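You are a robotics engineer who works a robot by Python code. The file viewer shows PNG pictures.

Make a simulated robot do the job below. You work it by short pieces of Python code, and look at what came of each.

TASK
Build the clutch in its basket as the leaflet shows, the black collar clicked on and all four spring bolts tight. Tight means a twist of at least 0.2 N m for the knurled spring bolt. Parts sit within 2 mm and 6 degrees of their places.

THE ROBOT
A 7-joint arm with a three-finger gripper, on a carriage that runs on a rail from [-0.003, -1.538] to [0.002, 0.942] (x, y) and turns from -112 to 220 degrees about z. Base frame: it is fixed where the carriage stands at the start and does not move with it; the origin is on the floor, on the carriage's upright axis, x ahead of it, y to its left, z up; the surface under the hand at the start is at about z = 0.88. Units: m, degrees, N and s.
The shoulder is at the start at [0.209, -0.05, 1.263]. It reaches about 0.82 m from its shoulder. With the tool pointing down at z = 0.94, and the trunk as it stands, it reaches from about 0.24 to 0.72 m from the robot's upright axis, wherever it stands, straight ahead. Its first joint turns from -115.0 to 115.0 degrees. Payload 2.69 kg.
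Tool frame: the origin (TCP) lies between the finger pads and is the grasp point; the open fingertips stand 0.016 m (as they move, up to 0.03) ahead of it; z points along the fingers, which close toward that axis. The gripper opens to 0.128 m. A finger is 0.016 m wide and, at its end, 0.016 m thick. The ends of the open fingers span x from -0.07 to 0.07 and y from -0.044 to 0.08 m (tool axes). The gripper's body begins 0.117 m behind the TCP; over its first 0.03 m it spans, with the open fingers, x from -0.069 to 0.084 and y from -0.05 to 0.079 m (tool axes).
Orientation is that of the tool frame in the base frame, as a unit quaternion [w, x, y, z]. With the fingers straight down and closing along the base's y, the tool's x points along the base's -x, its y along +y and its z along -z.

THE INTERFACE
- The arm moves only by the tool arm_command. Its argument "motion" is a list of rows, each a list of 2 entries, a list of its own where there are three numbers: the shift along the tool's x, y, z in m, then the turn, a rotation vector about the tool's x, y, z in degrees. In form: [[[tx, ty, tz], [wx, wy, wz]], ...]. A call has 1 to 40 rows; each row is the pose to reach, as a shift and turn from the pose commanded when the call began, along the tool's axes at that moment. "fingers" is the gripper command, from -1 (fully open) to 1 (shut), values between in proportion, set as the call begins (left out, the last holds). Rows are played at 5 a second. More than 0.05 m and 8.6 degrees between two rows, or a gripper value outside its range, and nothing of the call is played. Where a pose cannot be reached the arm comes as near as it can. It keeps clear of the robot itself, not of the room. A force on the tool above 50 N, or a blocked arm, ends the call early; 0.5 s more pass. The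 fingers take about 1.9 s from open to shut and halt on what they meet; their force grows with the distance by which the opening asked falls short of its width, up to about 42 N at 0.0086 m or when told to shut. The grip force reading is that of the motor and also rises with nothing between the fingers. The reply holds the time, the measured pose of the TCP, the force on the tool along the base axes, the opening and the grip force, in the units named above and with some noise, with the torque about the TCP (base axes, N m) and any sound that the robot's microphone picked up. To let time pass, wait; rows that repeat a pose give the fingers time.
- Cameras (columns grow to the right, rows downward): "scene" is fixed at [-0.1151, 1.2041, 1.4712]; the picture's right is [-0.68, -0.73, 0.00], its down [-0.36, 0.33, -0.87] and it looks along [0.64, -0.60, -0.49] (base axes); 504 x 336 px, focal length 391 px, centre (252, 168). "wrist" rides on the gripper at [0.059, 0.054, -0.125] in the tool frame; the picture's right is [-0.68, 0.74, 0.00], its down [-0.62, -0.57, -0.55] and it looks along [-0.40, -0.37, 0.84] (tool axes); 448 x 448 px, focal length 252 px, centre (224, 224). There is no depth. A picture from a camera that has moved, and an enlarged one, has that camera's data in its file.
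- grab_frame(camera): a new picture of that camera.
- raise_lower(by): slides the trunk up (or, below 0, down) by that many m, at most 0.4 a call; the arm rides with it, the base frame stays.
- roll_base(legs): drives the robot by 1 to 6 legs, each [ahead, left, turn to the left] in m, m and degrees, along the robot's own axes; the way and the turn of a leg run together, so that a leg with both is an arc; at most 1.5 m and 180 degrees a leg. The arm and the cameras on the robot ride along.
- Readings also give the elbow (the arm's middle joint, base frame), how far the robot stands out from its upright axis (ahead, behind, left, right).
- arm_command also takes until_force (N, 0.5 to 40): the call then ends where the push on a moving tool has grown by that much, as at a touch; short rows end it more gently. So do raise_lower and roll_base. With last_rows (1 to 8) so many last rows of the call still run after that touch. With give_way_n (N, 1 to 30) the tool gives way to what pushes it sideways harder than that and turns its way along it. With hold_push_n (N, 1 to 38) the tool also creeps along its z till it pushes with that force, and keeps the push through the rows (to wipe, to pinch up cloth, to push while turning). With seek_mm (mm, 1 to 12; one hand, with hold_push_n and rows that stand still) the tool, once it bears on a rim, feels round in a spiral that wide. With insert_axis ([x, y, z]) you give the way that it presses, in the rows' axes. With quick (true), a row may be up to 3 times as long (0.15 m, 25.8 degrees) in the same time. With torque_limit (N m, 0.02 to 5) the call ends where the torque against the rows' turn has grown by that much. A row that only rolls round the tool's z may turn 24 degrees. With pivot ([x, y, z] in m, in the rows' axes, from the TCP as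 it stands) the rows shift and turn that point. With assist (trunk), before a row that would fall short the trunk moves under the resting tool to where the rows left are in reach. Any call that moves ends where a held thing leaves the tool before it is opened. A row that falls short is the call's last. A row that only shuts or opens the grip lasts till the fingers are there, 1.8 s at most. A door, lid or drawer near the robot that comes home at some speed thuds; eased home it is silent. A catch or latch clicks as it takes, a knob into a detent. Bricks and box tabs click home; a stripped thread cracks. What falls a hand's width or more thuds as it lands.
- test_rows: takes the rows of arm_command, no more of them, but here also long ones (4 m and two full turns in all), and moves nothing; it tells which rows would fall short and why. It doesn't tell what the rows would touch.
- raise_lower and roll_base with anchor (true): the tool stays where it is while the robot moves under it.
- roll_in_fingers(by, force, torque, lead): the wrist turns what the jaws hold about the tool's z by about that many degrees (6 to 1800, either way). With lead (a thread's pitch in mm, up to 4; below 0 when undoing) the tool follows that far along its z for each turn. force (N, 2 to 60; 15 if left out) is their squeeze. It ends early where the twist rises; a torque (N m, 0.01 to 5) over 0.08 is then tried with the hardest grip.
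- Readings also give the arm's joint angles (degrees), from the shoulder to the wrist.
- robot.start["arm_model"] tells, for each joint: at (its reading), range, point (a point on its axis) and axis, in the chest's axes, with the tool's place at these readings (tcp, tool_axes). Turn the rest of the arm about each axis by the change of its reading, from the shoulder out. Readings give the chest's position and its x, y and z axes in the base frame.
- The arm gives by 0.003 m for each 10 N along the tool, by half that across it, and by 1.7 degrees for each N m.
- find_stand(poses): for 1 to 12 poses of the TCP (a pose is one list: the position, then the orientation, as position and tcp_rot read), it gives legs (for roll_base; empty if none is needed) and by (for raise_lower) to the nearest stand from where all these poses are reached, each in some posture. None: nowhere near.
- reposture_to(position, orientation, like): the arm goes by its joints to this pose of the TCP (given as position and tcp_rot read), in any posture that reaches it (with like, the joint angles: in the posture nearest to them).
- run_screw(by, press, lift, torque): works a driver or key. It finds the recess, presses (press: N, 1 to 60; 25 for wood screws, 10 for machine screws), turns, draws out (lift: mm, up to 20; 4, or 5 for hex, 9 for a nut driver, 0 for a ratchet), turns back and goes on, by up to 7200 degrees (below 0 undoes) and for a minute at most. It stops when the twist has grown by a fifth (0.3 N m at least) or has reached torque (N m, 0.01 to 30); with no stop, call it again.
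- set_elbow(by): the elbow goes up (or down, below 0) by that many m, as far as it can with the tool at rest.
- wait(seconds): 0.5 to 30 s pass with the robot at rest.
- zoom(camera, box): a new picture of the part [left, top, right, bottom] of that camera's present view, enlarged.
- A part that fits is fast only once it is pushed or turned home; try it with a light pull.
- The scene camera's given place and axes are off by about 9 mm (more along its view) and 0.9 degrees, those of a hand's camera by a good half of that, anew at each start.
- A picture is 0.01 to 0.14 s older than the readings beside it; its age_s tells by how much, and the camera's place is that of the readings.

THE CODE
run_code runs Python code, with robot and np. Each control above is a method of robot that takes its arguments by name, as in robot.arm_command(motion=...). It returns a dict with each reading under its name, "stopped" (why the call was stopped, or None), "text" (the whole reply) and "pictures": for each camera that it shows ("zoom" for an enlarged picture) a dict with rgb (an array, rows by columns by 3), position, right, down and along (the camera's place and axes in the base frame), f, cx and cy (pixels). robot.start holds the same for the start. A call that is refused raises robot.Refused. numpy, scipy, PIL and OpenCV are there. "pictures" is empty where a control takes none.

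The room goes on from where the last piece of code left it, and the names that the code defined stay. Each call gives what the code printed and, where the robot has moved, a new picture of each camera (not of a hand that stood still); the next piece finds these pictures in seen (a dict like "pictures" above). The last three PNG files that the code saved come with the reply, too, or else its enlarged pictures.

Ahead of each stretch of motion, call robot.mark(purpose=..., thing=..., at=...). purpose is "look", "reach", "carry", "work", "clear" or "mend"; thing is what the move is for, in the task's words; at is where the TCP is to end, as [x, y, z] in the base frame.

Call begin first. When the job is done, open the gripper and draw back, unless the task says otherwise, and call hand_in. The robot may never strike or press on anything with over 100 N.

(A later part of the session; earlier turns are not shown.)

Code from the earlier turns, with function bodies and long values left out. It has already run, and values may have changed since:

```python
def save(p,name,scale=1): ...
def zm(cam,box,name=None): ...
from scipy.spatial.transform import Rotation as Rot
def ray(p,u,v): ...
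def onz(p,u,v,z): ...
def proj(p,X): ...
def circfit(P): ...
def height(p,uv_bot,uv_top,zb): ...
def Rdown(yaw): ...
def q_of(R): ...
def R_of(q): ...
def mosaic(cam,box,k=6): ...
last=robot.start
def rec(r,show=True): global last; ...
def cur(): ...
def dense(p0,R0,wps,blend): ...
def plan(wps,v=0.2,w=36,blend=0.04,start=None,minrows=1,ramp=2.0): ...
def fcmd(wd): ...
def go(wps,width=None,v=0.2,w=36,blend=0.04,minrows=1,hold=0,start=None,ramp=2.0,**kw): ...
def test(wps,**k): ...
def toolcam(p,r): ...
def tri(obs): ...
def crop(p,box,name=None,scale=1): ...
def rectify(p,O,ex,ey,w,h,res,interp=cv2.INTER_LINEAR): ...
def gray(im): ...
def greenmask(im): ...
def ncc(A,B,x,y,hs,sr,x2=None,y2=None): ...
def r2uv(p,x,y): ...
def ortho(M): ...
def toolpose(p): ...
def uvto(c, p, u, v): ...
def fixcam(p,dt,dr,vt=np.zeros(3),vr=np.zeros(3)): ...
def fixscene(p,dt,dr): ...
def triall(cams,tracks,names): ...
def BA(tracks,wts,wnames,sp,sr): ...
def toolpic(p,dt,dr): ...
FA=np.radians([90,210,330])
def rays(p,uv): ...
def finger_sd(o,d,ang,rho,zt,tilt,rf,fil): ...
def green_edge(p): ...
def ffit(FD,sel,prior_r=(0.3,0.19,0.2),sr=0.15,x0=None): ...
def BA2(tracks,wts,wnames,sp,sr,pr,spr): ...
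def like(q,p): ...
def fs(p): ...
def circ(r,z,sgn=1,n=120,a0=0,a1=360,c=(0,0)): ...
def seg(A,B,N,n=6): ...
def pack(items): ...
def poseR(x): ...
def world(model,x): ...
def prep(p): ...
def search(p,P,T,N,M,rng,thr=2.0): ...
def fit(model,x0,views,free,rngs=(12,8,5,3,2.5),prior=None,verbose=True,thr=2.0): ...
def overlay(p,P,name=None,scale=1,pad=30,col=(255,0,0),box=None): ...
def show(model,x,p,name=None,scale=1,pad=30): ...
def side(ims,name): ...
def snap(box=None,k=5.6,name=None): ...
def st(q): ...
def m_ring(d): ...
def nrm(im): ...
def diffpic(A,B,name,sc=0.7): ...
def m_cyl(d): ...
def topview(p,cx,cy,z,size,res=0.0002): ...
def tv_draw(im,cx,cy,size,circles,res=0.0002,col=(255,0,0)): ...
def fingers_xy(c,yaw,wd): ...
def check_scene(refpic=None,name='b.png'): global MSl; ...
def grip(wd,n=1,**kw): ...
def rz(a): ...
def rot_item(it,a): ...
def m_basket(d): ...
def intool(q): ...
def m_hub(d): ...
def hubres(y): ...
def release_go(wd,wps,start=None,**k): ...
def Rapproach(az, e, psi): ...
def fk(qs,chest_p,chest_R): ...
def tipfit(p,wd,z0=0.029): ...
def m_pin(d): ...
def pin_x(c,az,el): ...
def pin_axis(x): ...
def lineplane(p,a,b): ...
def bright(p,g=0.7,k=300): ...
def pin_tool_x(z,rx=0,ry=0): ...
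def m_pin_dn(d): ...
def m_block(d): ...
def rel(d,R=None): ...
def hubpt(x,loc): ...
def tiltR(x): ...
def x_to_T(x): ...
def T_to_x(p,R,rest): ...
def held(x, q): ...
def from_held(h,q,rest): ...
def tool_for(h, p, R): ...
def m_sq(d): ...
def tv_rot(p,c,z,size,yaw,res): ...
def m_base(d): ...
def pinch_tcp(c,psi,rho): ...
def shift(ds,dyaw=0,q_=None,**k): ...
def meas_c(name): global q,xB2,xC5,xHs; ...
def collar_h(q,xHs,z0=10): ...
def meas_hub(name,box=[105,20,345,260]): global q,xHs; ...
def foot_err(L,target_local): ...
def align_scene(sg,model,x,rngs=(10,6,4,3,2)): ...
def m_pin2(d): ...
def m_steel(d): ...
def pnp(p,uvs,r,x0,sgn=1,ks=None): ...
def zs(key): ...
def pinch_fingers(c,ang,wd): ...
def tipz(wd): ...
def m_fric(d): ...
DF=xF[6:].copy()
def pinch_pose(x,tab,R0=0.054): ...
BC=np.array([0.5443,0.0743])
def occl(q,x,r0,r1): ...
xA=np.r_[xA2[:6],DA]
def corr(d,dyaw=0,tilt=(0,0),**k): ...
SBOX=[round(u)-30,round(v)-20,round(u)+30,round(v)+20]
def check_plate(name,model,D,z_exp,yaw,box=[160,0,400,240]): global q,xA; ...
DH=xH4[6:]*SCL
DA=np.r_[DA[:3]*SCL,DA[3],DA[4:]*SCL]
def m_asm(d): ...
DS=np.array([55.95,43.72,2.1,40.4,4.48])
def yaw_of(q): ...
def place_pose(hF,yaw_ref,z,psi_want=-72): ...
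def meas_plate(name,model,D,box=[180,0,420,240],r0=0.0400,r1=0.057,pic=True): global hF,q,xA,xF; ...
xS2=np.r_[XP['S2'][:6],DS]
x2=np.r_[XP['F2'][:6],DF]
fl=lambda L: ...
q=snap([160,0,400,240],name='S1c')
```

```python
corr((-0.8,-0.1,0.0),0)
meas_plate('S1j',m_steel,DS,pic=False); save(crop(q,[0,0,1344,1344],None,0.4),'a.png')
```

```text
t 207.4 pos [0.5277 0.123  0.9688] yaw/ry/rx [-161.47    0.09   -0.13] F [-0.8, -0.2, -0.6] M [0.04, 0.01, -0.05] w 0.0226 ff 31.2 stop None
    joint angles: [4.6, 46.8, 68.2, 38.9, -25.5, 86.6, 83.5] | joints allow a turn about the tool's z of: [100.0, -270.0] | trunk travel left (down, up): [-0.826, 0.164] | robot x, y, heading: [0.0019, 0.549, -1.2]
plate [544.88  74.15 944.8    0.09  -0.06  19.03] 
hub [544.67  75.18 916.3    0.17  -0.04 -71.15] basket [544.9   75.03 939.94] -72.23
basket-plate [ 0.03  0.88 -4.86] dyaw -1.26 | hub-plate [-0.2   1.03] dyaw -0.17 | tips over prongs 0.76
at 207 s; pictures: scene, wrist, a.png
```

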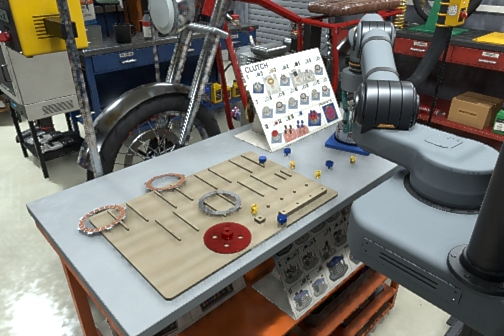

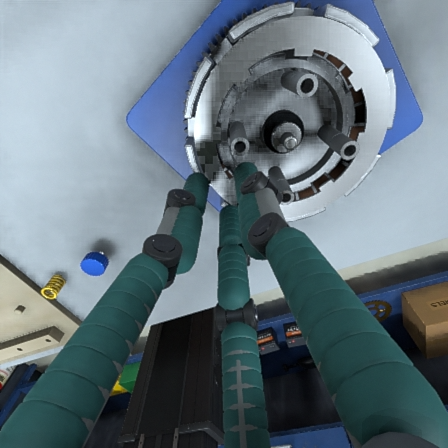

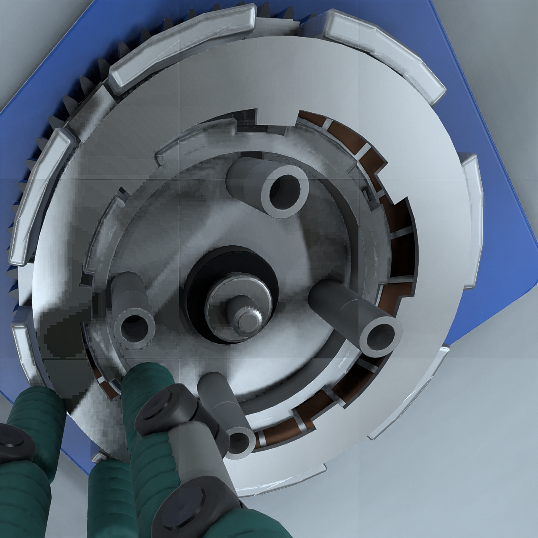

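```python
p0,R0=st(q)
robot.mark(purpose='clear',thing='steel plate 2',at=(p0+[0,0,0.04]).tolist())
release_go(0.031,[(p0+[0,0,0.042],R0)],start=(p0,R0),v=0.1,hold=0)
xs=check_plate('S1k',m_steel,DS,11.5,18.9); print(DH)
```

```text
t 209.3 pos [0.5265 0.1226 1.0103] yaw/ry/rx [-161.47   -0.02   -0.11] F [0.7, 0.5, 0.1] M [0.0, 0.08, 0.04] w 0.0305 ff 0.0 stop None
    joint angles: [7.1, 43.8, 63.1, 39.6, -27.7, 92.2, 81.8] | joints allow a turn about the tool's z of: [100.0, -270.0] | trunk travel left (down, up): [-0.826, 0.164] | robot x, y, heading: [0.0019, 0.549, -1.2]
fit [544.88  74.5  928.73  -0.06  -2.07  19.2   55.95  43.72   2.1   40.4    4.48] 
 +- [0.02 0.03 0.09 0.14 0.14 0.06 0.   0.   0.   0.   0.  ] n [187] inl 125 med 0.67
hub [545.02  74.02 916.13   0.09  -0.06 -71.12] plate-hub [-0.14  0.48 12.6 ] tilt [-0.16 -2.01] yaw 19.2
[55.44    2.6551 42.0569 39.5785 35.8122 17.5441  6.1157 29.2812  4.9335  3.1792 47.2382  7.1058  7.8281]
at 209 s; pictures: scene, wrist, b.png, a.png
```

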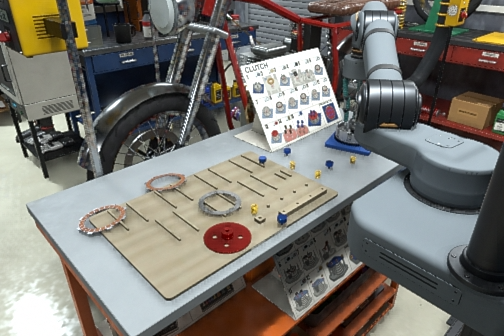

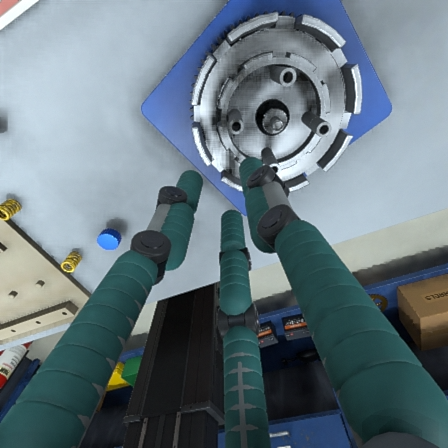

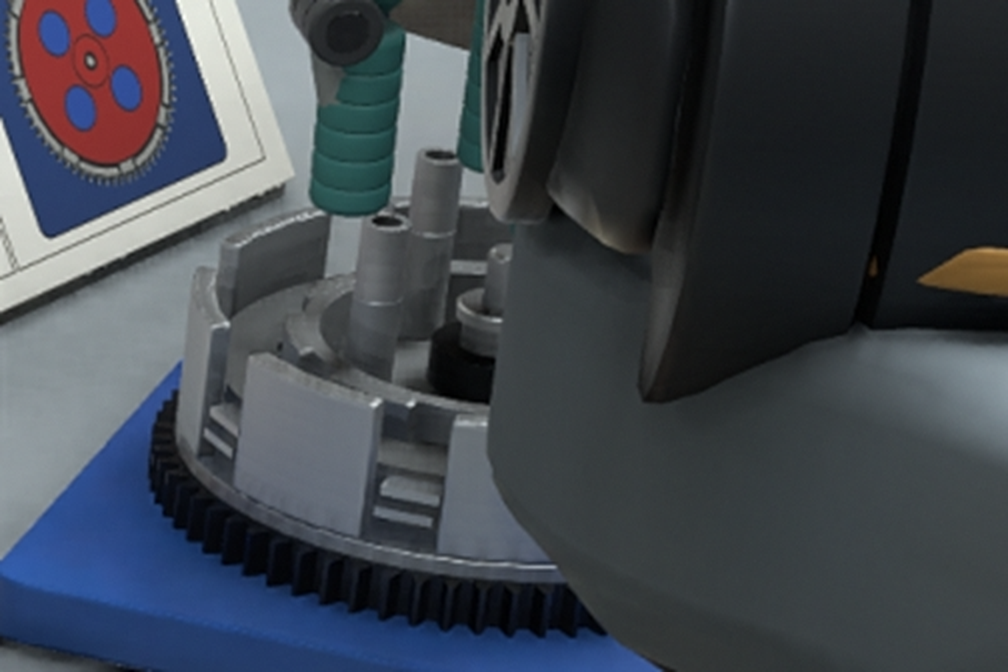

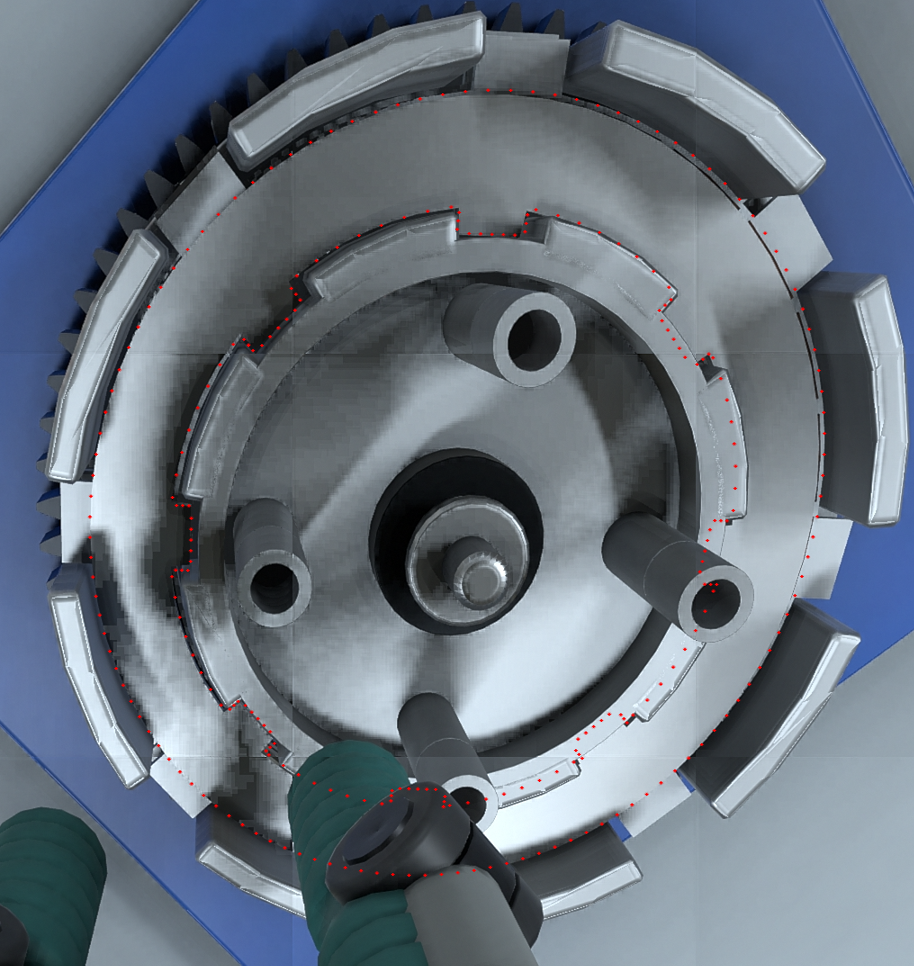

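```python
best=None
for z_ in (9.5,10.5,11.5):
  for d_ in ((0,0),(0.5,0.5),(-0.5,0.5),(0.5,-0.5),(-0.5,-0.5)):
    xs=fit(m_steel,np.r_[xA[:2]+d_,xA[2]+z_,0,0,19.0,DS],[q],[0,1,2,3,4,5],rngs=(4,3,2),verbose=False)
    P,T,N,M_=world(m_steel,xs); i,tg,n=search(q,P,T,N,M_,2); e=((proj(q,P[i])-tg)*n).sum(1)
    print(z_,d_,(xs[:3]-xA[:3]).round(2),xs[3:6].round(2),(np.abs(e)<0.7).sum())
    if best is None or (np.abs(e)<0.7).sum()>best[0]: best=((np.abs(e)<0.7).sum(),xs)
show(m_steel,best[1],q,'a.png',scale=1.3,pad=40)
save(crop(q,[200,50,1300,1150],None,1.2),'b.png')
```

```text
9.5 (0, 0) [-0.06  0.49 10.34] [-0.74 -1.7  19.07] 79
9.5 (0.5, 0.5) [0.23 0.66 9.07] [-1.76  0.15 19.1 ] 91
9.5 (-0.5, 0.5) [-0.27  0.71 10.75] [ 0.13 -0.09 18.75] 142
9.5 (0.5, -0.5) [ 0.62 -0.47 10.32] [ 0.27 -0.63 19.23] 59
9.5 (-0.5, -0.5) [-0.24 -0.31 10.6 ] [ 0.23 -0.84 19.01] 90
10.5 (0, 0) [ 0.01  0.37 11.8 ] [-0.49 -1.34 19.25] 98
10.5 (0.5, 0.5) [ 0.11  0.43 10.68] [ 0.09 -1.44 19.15] 79
10.5 (-0.5, 0.5) [-0.28  0.73 10.77] [-0.02 -0.13 18.67] 139
10.5 (0.5, -0.5) [ 0.7  -0.55 10.38] [ 0.19  0.88 19.13] 63
10.5 (-0.5, -0.5) [-0.24 -0.39 10.97] [ 0.92 -0.69 18.87] 90
11.5 (0, 0) [-0.1  0.4 12.4] [ 0.03 -1.84 19.18] 103
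11.5 (0.5, 0.5) [ 0.1   0.39 11.53] [ 0.81 -0.12 19.09] 92
11.5 (-0.5, 0.5) [-0.29  0.74 11.25] [-0.45 -0.78 18.86] 134
11.5 (0.5, -0.5) [ 0.64 -0.73 11.88] [ 2.17  0.12 18.54] 70
11.5 (-0.5, -0.5) [-0.25 -0.32 11.94] [-0.33  0.85 19.19] 63
at 209 s; pictures: a.png, b.png
```

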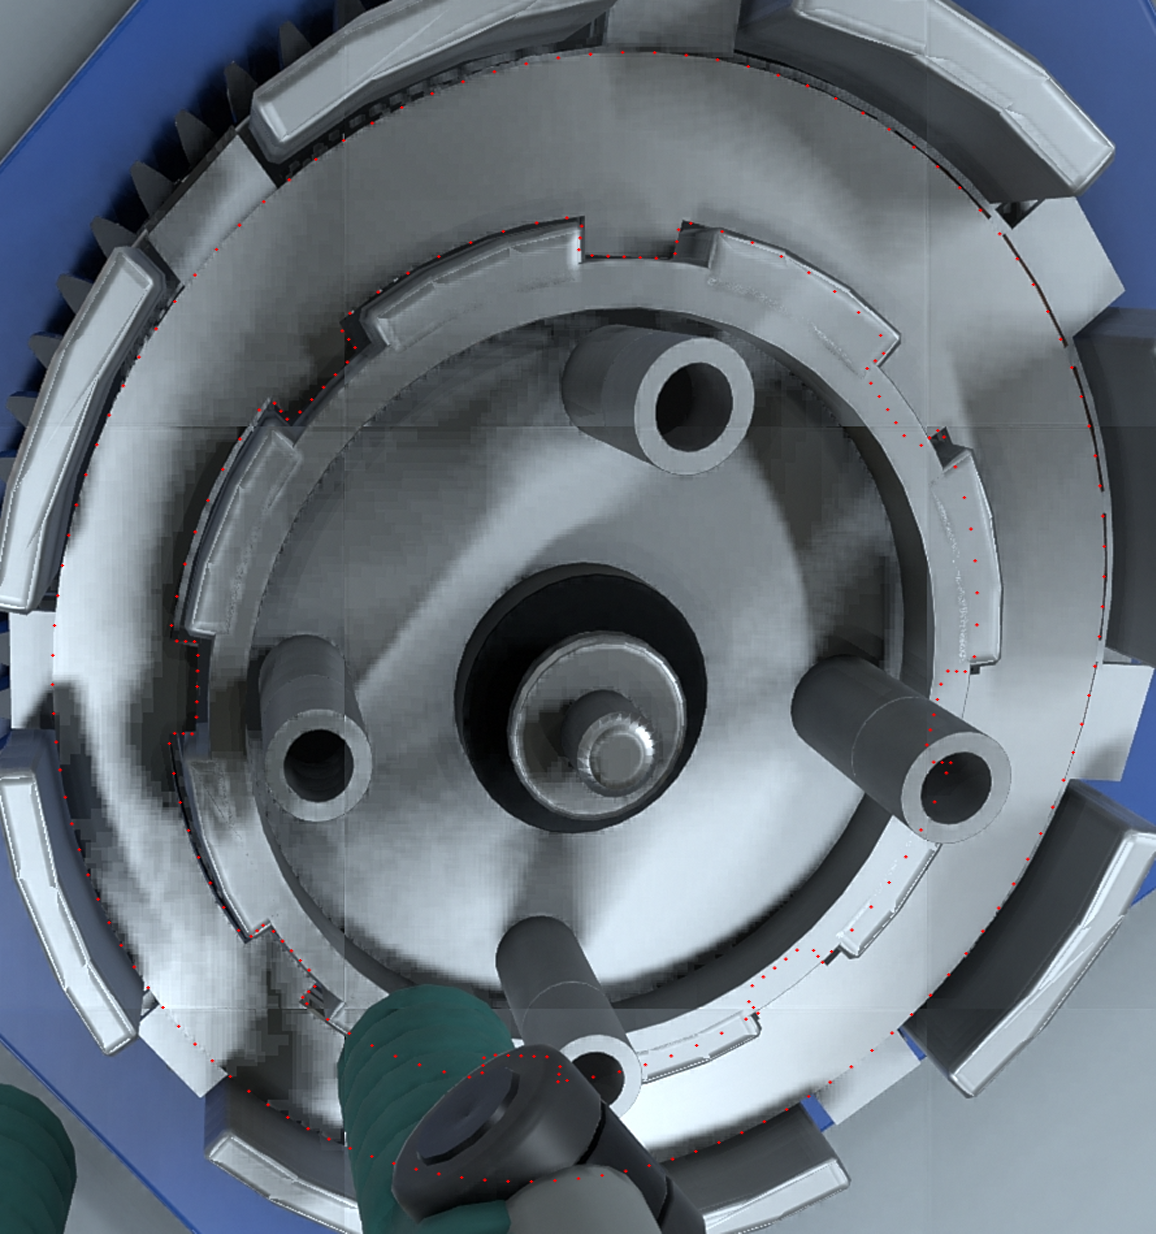

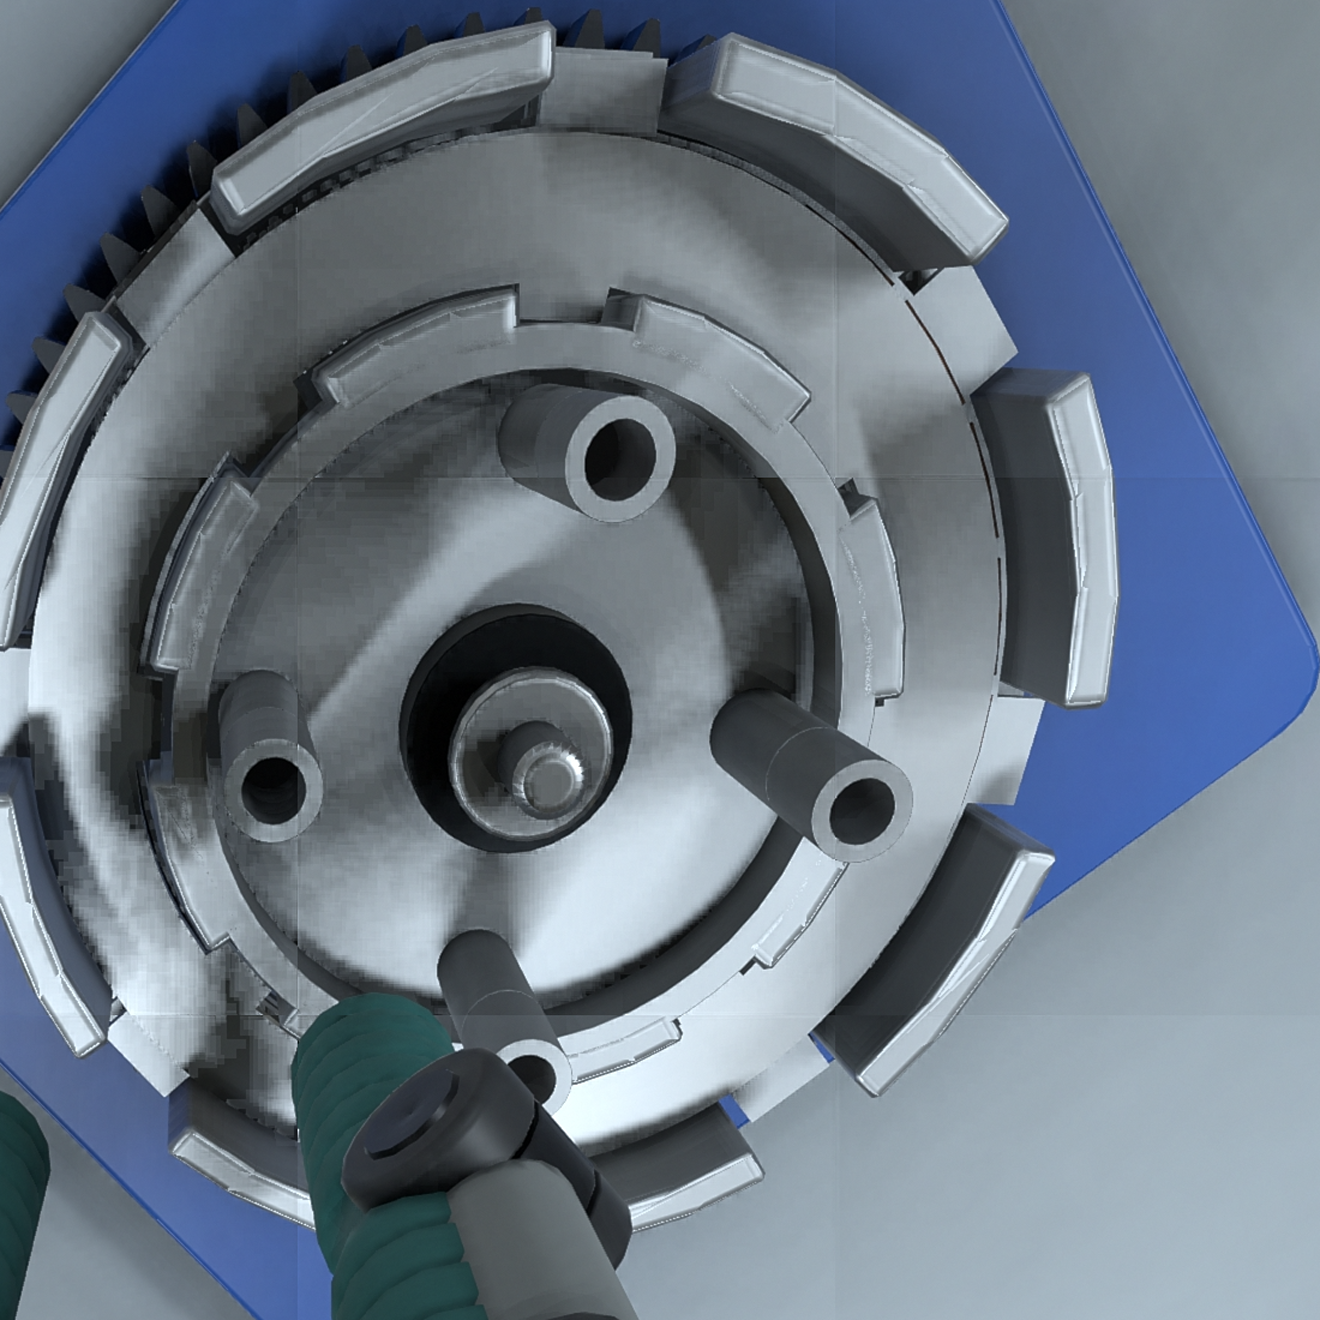

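```python
Pp,psi=pinch_pose(x2,223,0.054); Rp=Rdown(psi-360); Pp=Pp+[0.001,0,0]
robot.mark(purpose='reach',thing='friction plate 3',at=(Pp+[0,0,0.022]).tolist())
wps=[(np.array([0.67,0.60,1.0]),Rdown(-62)),(Pp+[0,0,0.052],Rp)]
t=test(wps); print(t)
if 'every row' in t:
    go(wps,width=0.029,v=0.22,hold=1,blend=0.08,ramp=3)
    q=snap([160,0,400,240],name='F2a')
    xF=fit(m_fric,x2,[q],[0,1,2,3,4,5],rngs=(25,16,10,6,3,2)); show(m_fric,xF,q,'a.png',scale=0.8,pad=100)
    print(q['pt'],yaw_of(q),last['elbow'],'cmd',Pp+[0,0,0.052])
```

```text
every row is in reach
t 213.8 pos [0.7193 0.6792 0.9511] yaw/ry/rx [-46.77   0.15  -0.06] F [0.1, 0.4, -0.5] M [0.0, 0.02, 0.0] w 0.0291 ff 0.1 stop None
    joint angles: [-22.8, 13.2, 72.8, 33.3, -25.9, 88.2, 29.3] | joints allow a turn about the tool's z of: [150.0, -200.0] | trunk travel left (down, up): [-0.826, 0.164] | robot x, y, heading: [0.0019, 0.549, -1.2]
fit [753.35 716.45 893.24   0.22   8.61  43.38  56.64  44.19   2.21  62.11   5.95  55.97  44.86   6.45] 
 +- [0.01 0.01 0.04 0.05 0.04 0.01 0.   0.   0.   0.   0.   0.   0.   0.  ] n [451] inl 417 med 0.29
[0.7192 0.6801 0.9514] -46.81975604136192 [0.4902, 0.6461, 1.2617] cmd [0.7165 0.6791 0.9495]
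at 214 s; pictures: scene, wrist, a.png
```

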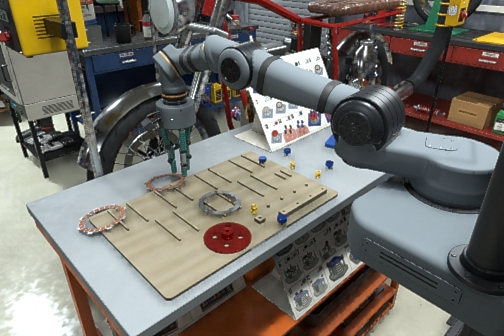

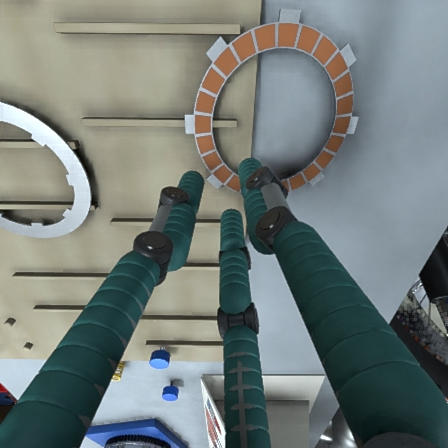

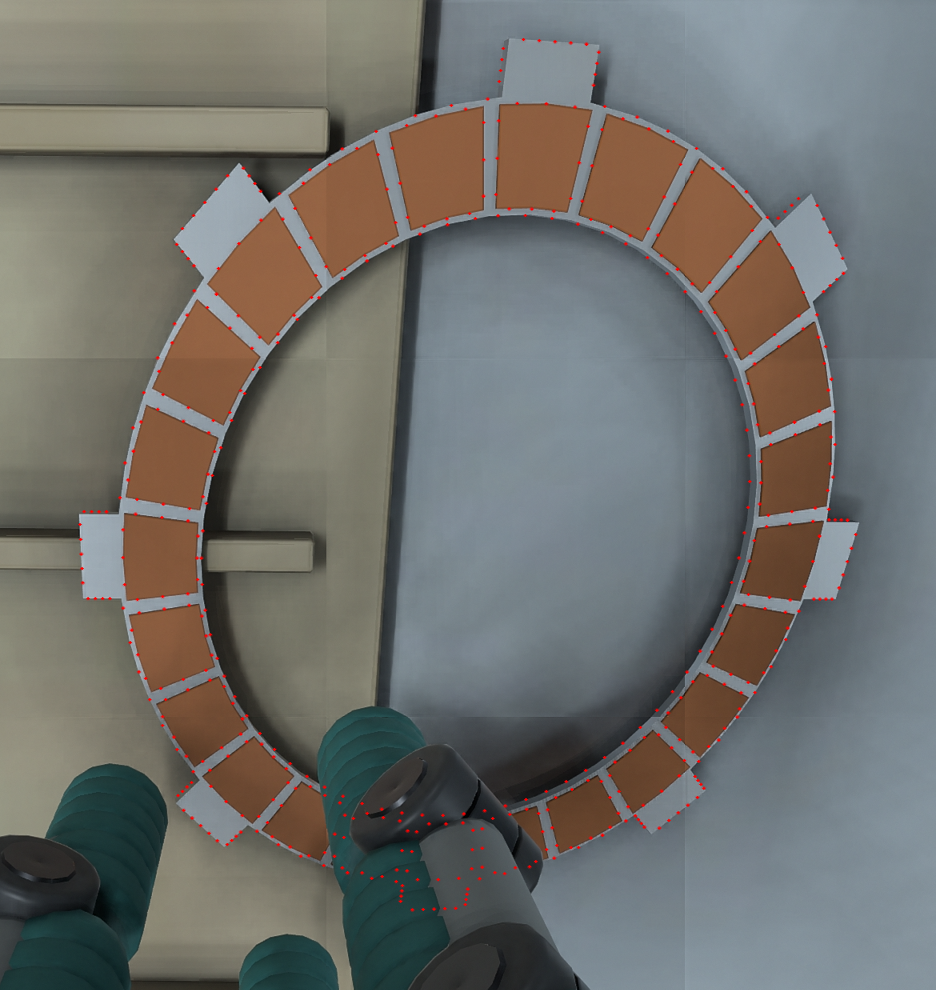

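```python
Pp,psi=pinch_pose(xF,223,0.054); print(Pp,psi,(Pp-q['pt'])*1e3)
shift([(-3.4,-0.3,-14),(-3.4,-0.3,-30.2)],dyaw=0.2,v=0.05,blend=0.01,hold=1,until_force=4)
q=snap([160,0,400,240],name='F2b')
xF=fit(m_fric,xF,[q],[0,1,2,3,4,5],rngs=(25,16,10,6,3,2))
Pp,psi=pinch_pose(xF,223,0.054)
print('pinch point - TCP',(Pp-q['pt'])*1e3,psi-360,yaw_of(q),q['pt'])
show(m_fric,xF,q,'a.png',scale=0.6,pad=100)
```

```text
[0.7145 0.6793 0.899 ] 313.38013170710514 [ -4.6424  -0.8003 -52.3777]
t 215.7 pos [0.7157 0.6788 0.9216] yaw/ry/rx [-46.92   0.21   0.09] F [0.4, 0.5, -0.2] M [0.01, 0.01, 0.01] w 0.0291 ff 0.0 stop None
    joint angles: [-25.4, 16.6, 74.6, 36.5, -23.4, 81.8, 31.0] | joints allow a turn about the tool's z of: [150.0, -210.0] | trunk travel left (down, up): [-0.826, 0.164] | robot x, y, heading: [0.0019, 0.549, -1.2]
fit [753.49 715.99 893.15   0.31   8.63  43.41  56.64  44.19   2.21  62.11   5.95  55.97  44.86   6.45] 
 +- [0.01 0.01 0.03 0.04 0.03 0.01 0.   0.   0.   0.   0.   0.   0.   0.  ] n [447] inl 394 med 0.34
pinch point - TCP [ -0.8741  -0.4736 -23.0451] -46.590801879338755 -46.87471162450293 [0.7156 0.6793 0.9219]
at 216 s; pictures: scene, wrist, a.png
```

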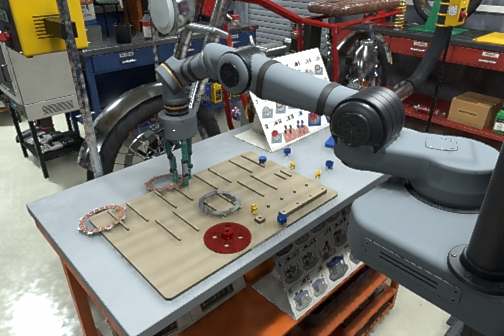

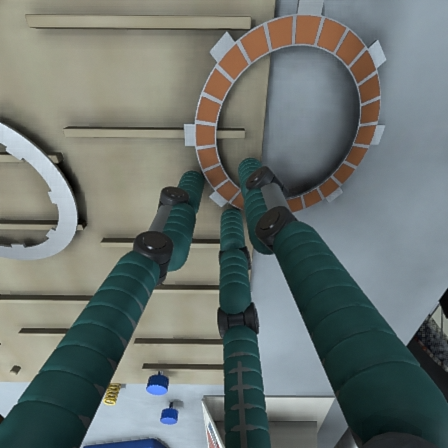

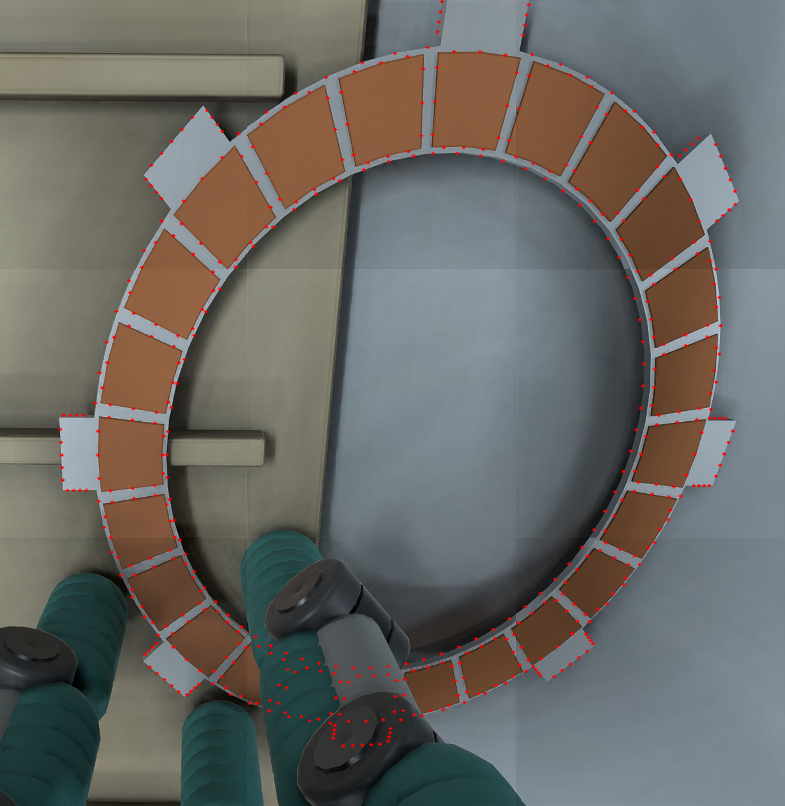

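```python
grip(0.012)
q=snap([160,0,400,240],name='F2c')
xF=fit(m_fric,xF,[q],[0,1,2,3,4,5],rngs=(25,16,10,6,3,2)); hF=held(xF,q)
Pp,psi=pinch_pose(xF,223,0.054)
print('pinch point - TCP',(Pp-q['pt'])*1e3,psi-360,yaw_of(q),q['pt'])
p0,R0=st(q)
for pw in (-72,18):
    Pt,Rt=place_pose(hF,17.85,0.953,pw); print(Pt,(Rt*Rdown(0).inv()).as_euler('zyx',degrees=True))
    print([((Pt+Rt.apply([(0.019/2+0.008)*np.cos(a),(0.019/2+0.008)*np.sin(a),tipz(0.019)]))*1e3).round(1) for a in FA])
    wps=[(p0+[-0.004,0,0.03],R0),(p0+[-0.03,-0.02,0.075],R0),(np.array([0.56,0.45,1.015]),Rdown((-47+pw)/2)),(Pt+[0,0.0,0.048],Rt),(Pt+[0,0,0.008],Rt)]
    print(test(wps,start=(p0,R0)))
show(m_fric,xF,q,'a.png',scale=0.6,pad=100)
```

```text
t 216.9 pos [0.7159 0.6786 0.9215] yaw/ry/rx [-46.67   0.11   0.05] F [0.1, 0.3, -0.6] M [-0.02, 0.0, 0.01] w 0.0194 ff 28.2 stop None
    mean force: [0.14, -0.36, 0.16] | joint angles: [-25.4, 16.5, 74.6, 36.6, -23.4, 81.7, 30.8] | joints allow a turn about the tool's z of: [150.0, -210.0] | trunk travel left (down, up): [-0.826, 0.164] | robot x, y, heading: [0.0019, 0.549, -1.2]
fit [755.21 716.5  893.31   0.22   8.67  43.59  56.64  44.19   2.21  62.11   5.95  55.97  44.86   6.45] 
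 +- [0.01 0.01 0.03 0.03 0.03 0.01 0.   0.   0.   0.   0.   0.   0.   0.  ] n [438] inl 387 med 0.33
pinch point - TCP [ -0.3121   0.2271 -22.8605] -46.408332572763584 -46.65046349901715 [0.7169 0.679  0.9219]
[0.49   0.059  0.9756] [-72.6521  -7.5681  -3.9243]
[array([510.3,  62.4, 949.7]), array([489.9,  40. , 948.5]), array([481. ,  68.8, 945.3])]
every row is in reach
[0.5596 0.02   0.9756] [17.8655 -3.8901  7.5857]
[array([556.2,  40.3, 949.7]), array([578.6,  19.9, 948.5]), array([549.8,  11. , 945.3])]
would fall short: row 19, 20, 21, 22 (row 19: the arm is stretched; short by 0.029 m and 2.0 degrees; no clear posture reaches the last pose from here; it does with the tool turned by [-28.0, -9.0, -3.0] degrees about the base axes; with assist the robot looks for a place from which the rows are in reach)
at 217 s; pictures: scene, wrist, a.png
```

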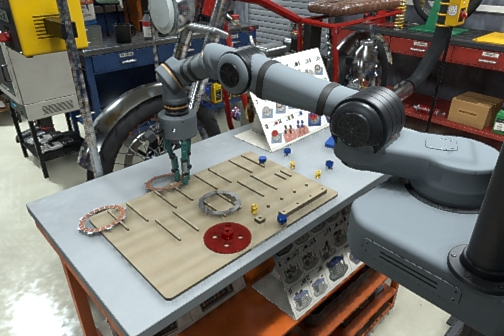

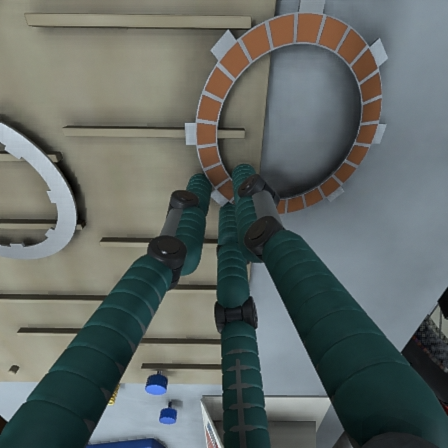

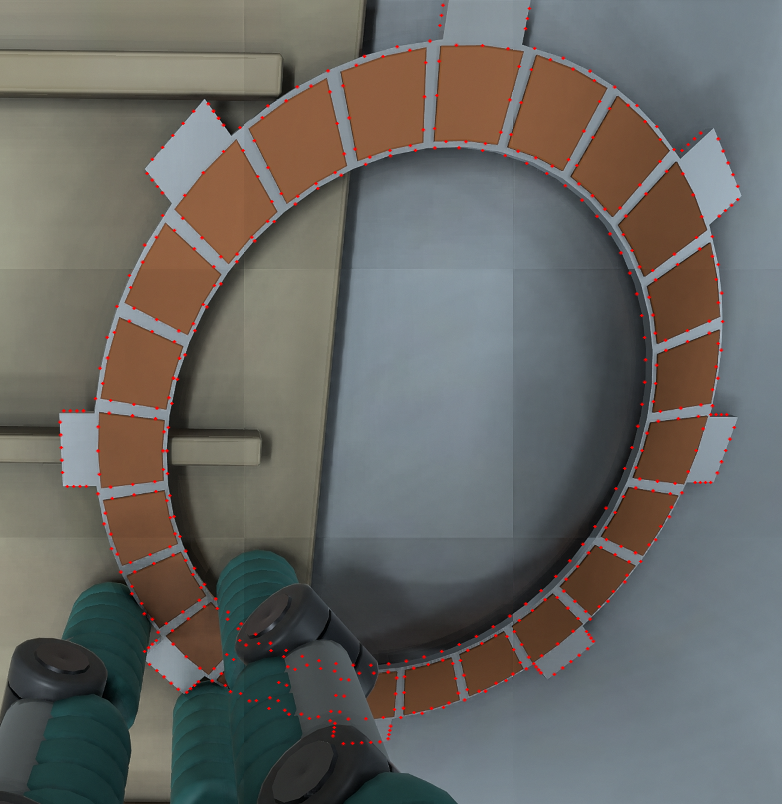

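```python
Pt,Rt=place_pose(hF,17.85,0.953,-72); Pt=Pt+[-0.0005,-0.0005,0]
robot.mark(purpose='carry',thing='friction plate 3',at=(Pt+[0,0,-0.004]).tolist())
wps=[(p0+[-0.004,0,0.03],R0),(p0+[-0.03,-0.03,0.075],R0),(np.array([0.56,0.42,1.015]),Rot.from_rotvec(0.5*(Rt*R0.inv()).as_rotvec())*R0),(Pt+[0,0.0,0.048],Rt),(Pt+[0,0,0.006],Rt)]
go(wps,start=(p0,R0),v=0.22,blend=0.04,hold=1,ramp=4)
print('commanded',Pt+[0,0,0.006])
meas_plate('F2d',m_fric,DF,r0=0.0435,pic=False); save(crop(q,[0,0,1344,1344],None,0.5),'a.png')
```

```text
t 221.8 pos [0.487  0.0596 0.9781] yaw/ry/rx [-72.74  -7.71  -4.25] F [0.4, -0.3, -1.1] M [-0.01, -0.01, 0.01] w 0.0194 ff 27.2 stop None
    joint angles: [10.0, 50.4, 61.2, 52.2, -13.7, 69.7, -11.1] | joints allow a turn about the tool's z of: [190.0, -170.0] | trunk travel left (down, up): [-0.826, 0.164] | robot x, y, heading: [0.0019, 0.549, -1.2]
commanded [0.4895 0.0585 0.9816]
plate [541.61  75.18 955.93  -0.32  -0.04  17.88] 
hub [542.83  75.18 916.2    0.03   0.04 -71.2 ] basket [543.09  75.09 939.84] -72.28
basket-plate [  1.48  -0.1  -16.09] dyaw -0.16 | hub-plate [ 1.22 -0.  ] dyaw 0.93 | tips over prongs 8.31
at 222 s; pictures: scene, wrist, a.png
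```

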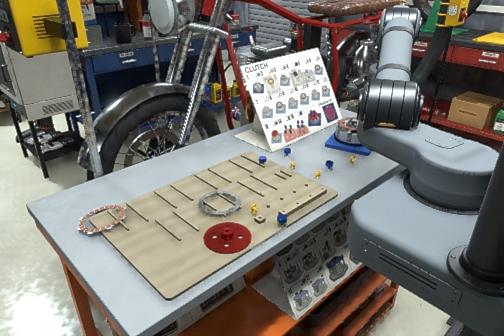

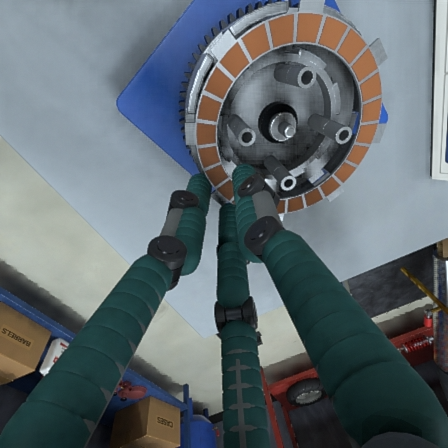

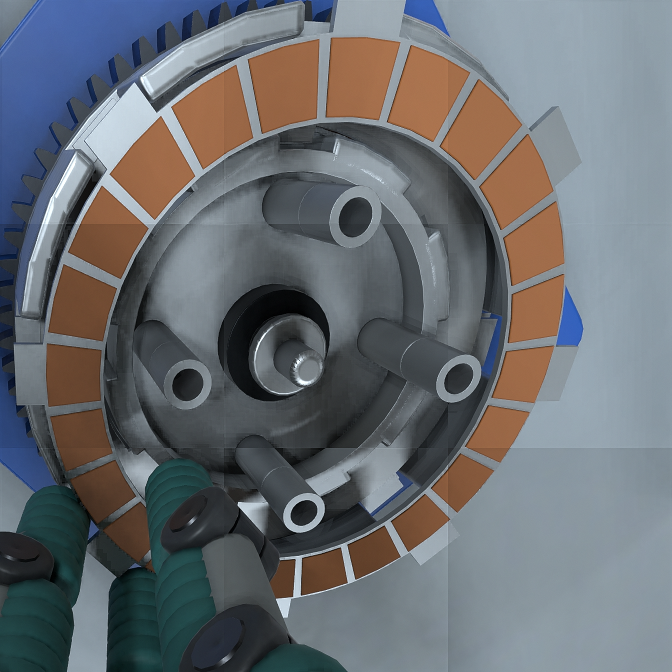

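```python
corr((0.3,0.3,-7.4),-0.1,(0.2,0),v=0.03)
meas_plate('F2e',m_fric,DF,r0=0.0435,pic=False); save(crop(q,[0,0,1344,1344],None,0.4),'a.png')
```

```text
t 222.8 pos [0.4874 0.0592 0.9711] yaw/ry/rx [-72.52  -7.52  -3.53] F [-0.3, 0.9, -0.2] M [0.01, 0.02, 0.01] w 0.0194 ff 27.4 stop None
    joint angles: [11.0, 49.4, 62.2, 51.6, -13.5, 70.0, -11.3] | joints allow a turn about the tool's z of: [190.0, -170.0] | trunk travel left (down, up): [-0.826, 0.164] | robot x, y, heading: [0.0019, 0.549, -1.2]
plate [542.14  74.44 949.01   0.38   0.02  17.97] 
hub [543.49  74.49 915.71   0.03   0.04 -71.14] basket [543.76  74.4  939.35] -72.23
basket-plate [ 1.62 -0.05 -9.66] dyaw -0.2 | hub-plate [1.36 0.05] dyaw 0.88 | tips over prongs 1.89
at 223 s; pictures: scene, wrist, a.png
```

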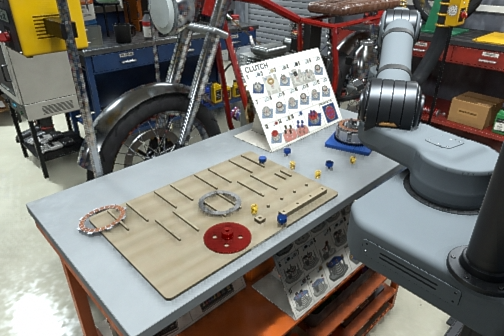

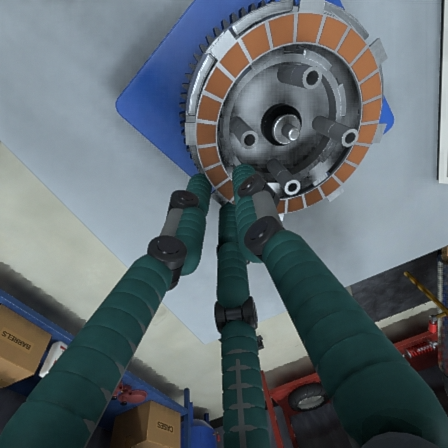

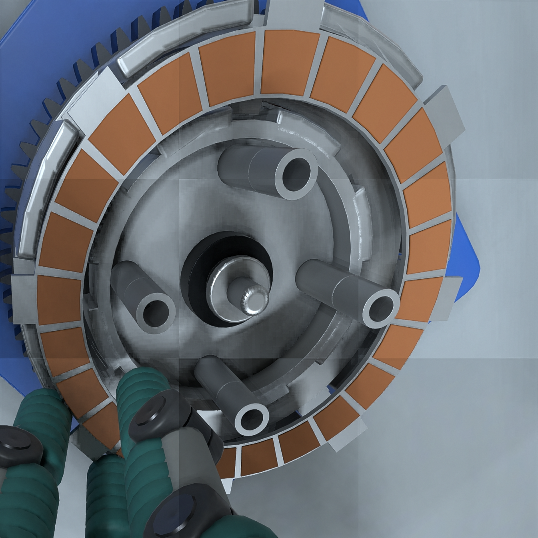

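```python
corr((1.2,0.0,-0.9),-0.1)
meas_plate('F2f',m_fric,DF,r0=0.0435,pic=False); save(crop(q,[0,0,1344,1344],None,0.4),'a.png')
```

```text
t 223.5 pos [0.4894 0.0579 0.9703] yaw/ry/rx [-72.78  -7.67  -3.52] F [0.0, 0.2, -0.3] M [-0.01, -0.01, -0.04] w 0.0194 ff 28.4 stop None
    joint angles: [11.4, 48.8, 62.5, 51.2, -13.6, 70.3, -11.1] | joints allow a turn about the tool's z of: [190.0, -170.0] | trunk travel left (down, up): [-0.826, 0.164] | robot x, y, heading: [0.0019, 0.549, -1.2]
plate [543.28  73.9  948.43   0.43   0.01  17.9 ] 
hub [543.38  74.73 916.03   0.05  -0.03 -71.17] basket [543.62  74.63 939.66] -72.25
basket-plate [ 0.34  0.73 -8.77] dyaw -0.16 | hub-plate [0.1  0.83] dyaw 0.93 | tips over prongs 0.95
at 224 s; pictures: scene, wrist, a.png
```

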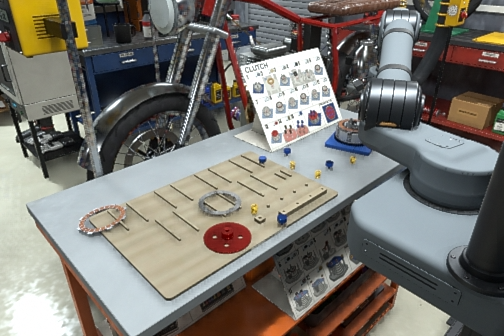

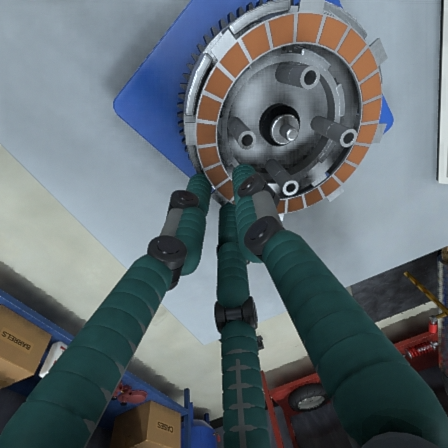

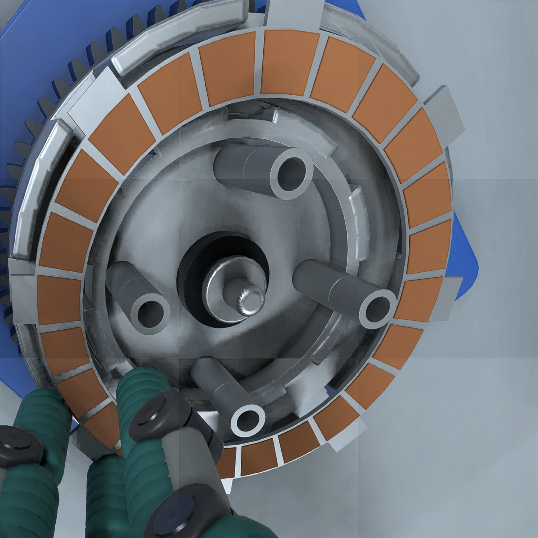

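```python
def check_plate(name,model,D,z_exp,yaw,box=[160,0,400,240],scene=False):
    global q,xA
    q=snap(box,name=name)
    xA=fit(m_asm,np.r_[BC*1e3,916.3,0,0,-71.1,DA],[q],[0,1,2,3,4,5],rngs=(25,18,12,8,5,3,2),verbose=False)
    res=[]
    for d_,rg in (((0,0),(12,8,5,3,2)),((0.5,0.5),(4,3,2)),((-0.5,0.5),(4,3,2)),((0.5,-0.5),(4,3,2)),((-0.5,-0.5),(4,3,2))):
        xs=fit(model,np.r_[xA[:2]+d_,xA[2]+z_exp,0,0,yaw,D],[q],[0,1,2,3,4,5],rngs=rg,verbose=False)
        P,T,N,M_=world(model,xs); i,tg,n=search(q,P,T,N,M_,2); e=((proj(q,P[i])-tg)*n).sum(1); res.append(((np.abs(e)<0.7).sum(),xs))
    n_,xs=max(res,key=lambda r:r[0])
    print('hub',xA[:6].round(2),'plate-hub',(xs[:3]-xA[:3]).round(2),'tilt',(xs[3:5]-xA[3:5]).round(2),'yaw',round(xs[5],2),'inl',[int(r[0]) for r in res])
    sg=fs(zm('scene',SBOX)); save(sg,'b.png',1.5); show(model,xs,q,'a.png',scale=0.8,pad=100); return xs
p0,R0=st(q)
robot.mark(purpose='clear',thing='friction plate 3',at=(p0+[0,0,0.04]).tolist())
release_go(0.027,[(p0+[-0.001,0.001,0.02],R0),(p0+[-0.001,0.001,0.042],Rot.from_rotvec(0.5*(Rdown(-72)*R0.inv()).as_rotvec())*R0)],start=(p0,R0),v=0.1,hold=0)
xs=check_plate('F2g',m_fric,DF,13.2,17.85)
```

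```text
t 225.2 pos [0.4882 0.0593 1.0148] yaw/ry/rx [-72.4   -4.12  -1.74] F [-0.6, 0.1, -0.6] M [0.0, -0.02, -0.01] w 0.0267 ff 0.1 stop None
    joint angles: [18.9, 38.3, 59.2, 46.9, -21.4, 83.3, -10.9] | joints allow a turn about the tool's z of: [190.0, -170.0] | trunk travel left (down, up): [-0.826, 0.164] | robot x, y, heading: [0.0019, 0.549, -1.2]
hub [543.96  74.92 916.88   0.05  -0.07 -71.07] plate-hub [ 0.84 -0.59 12.69] tilt [0.05 0.11] yaw 17.62 inl [386, 143, 90, 384, 103]
at 225 s; pictures: scene, wrist, b.png, a.png
```

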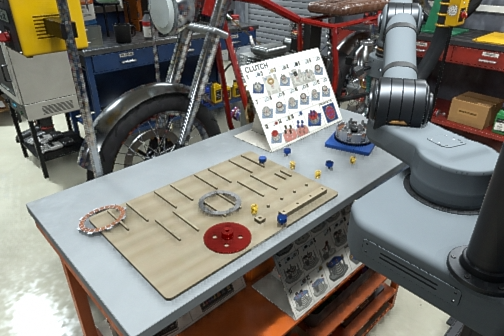

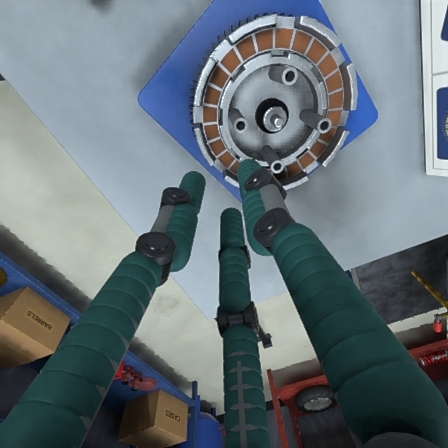

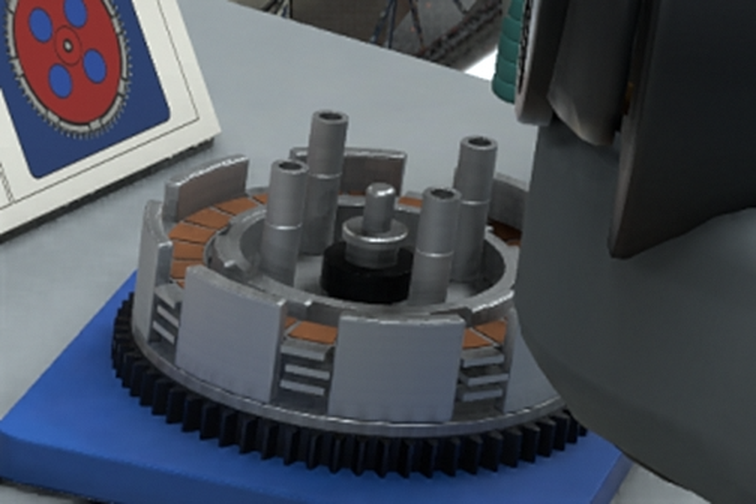

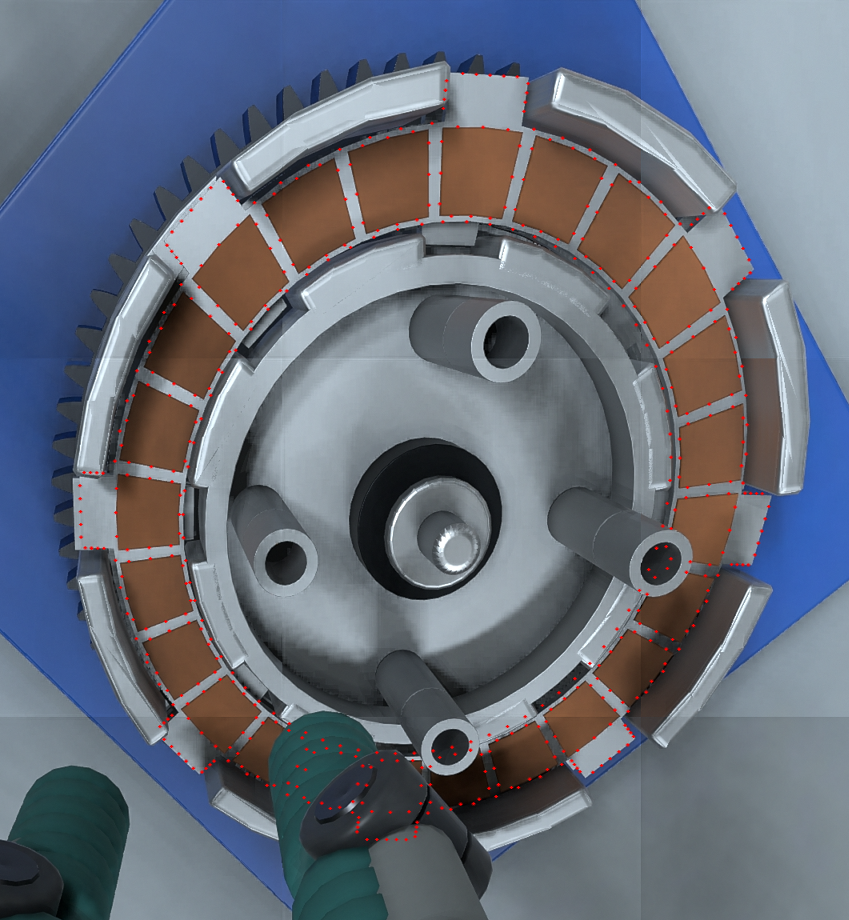

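```python
Pp,psi=pinch_pose(xS2,0,0.0525); Rp=Rdown(psi)
robot.mark(purpose='reach',thing='steel plate 3',at=(Pp+[0,0,0.024]).tolist())
wps=[(np.array([0.53,0.33,1.015]),Rdown(0)),(np.array([0.59,0.60,1.0]),Rdown(75)),(Pp+[0,0,0.052],Rp)]
t=test(wps,w=40); print(t)
if 'every row' in t:
    go(wps,width=0.033,v=0.22,w=40,hold=1,blend=0.08,ramp=3)
    q=snap([160,0,400,240],name='S2a')
    xF=fit(m_steel,xS2,[q],[0,1,2,3,4,5],rngs=(25,16,10,6,3,2)); show(m_steel,xF,q,'a.png',scale=0.7,pad=100)
    print(q['pt'],yaw_of(q),last['elbow'],'cmd',Pp+[0,0,0.052])
    Pp,psi=pinch_pose(xF,0,0.0525); print(Pp,psi,(Pp-q['pt'])*1e3)
```

```text
every row is in reach
t 230.5 pos [0.6072 0.6769 0.9472] yaw/ry/rx [89.76  0.32 -0.16] F [0.3, 0.3, -0.7] M [-0.01, 0.02, 0.03] w 0.0328 ff 0.0 stop None
    joint angles: [-37.2, 30.8, 48.4, 88.8, -13.3, 50.2, -97.6] | joints allow a turn about the tool's z of: [280.0, -80.0] | trunk travel left (down, up): [-0.826, 0.164] | robot x, y, heading: [0.0019, 0.549, -1.2]
fit [555.86 674.4  899.16  -0.14  -0.04  44.92  55.95  43.72   2.1   40.4    4.48] 
 +- [0.02 0.01 0.05 0.08 0.09 0.04 0.   0.   0.   0.   0.  ] n [232] inl 212 med 0.23
[0.6071 0.6763 0.9472] 89.71371983059309 [0.4261, 0.6604, 1.3776] cmd [0.6081 0.6758 0.951 ]
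[0.6084 0.6743 0.8992] 89.91682377200462 [  1.3029  -1.9908 -48.0458]
at 231 s; pictures: scene, wrist, a.png
```

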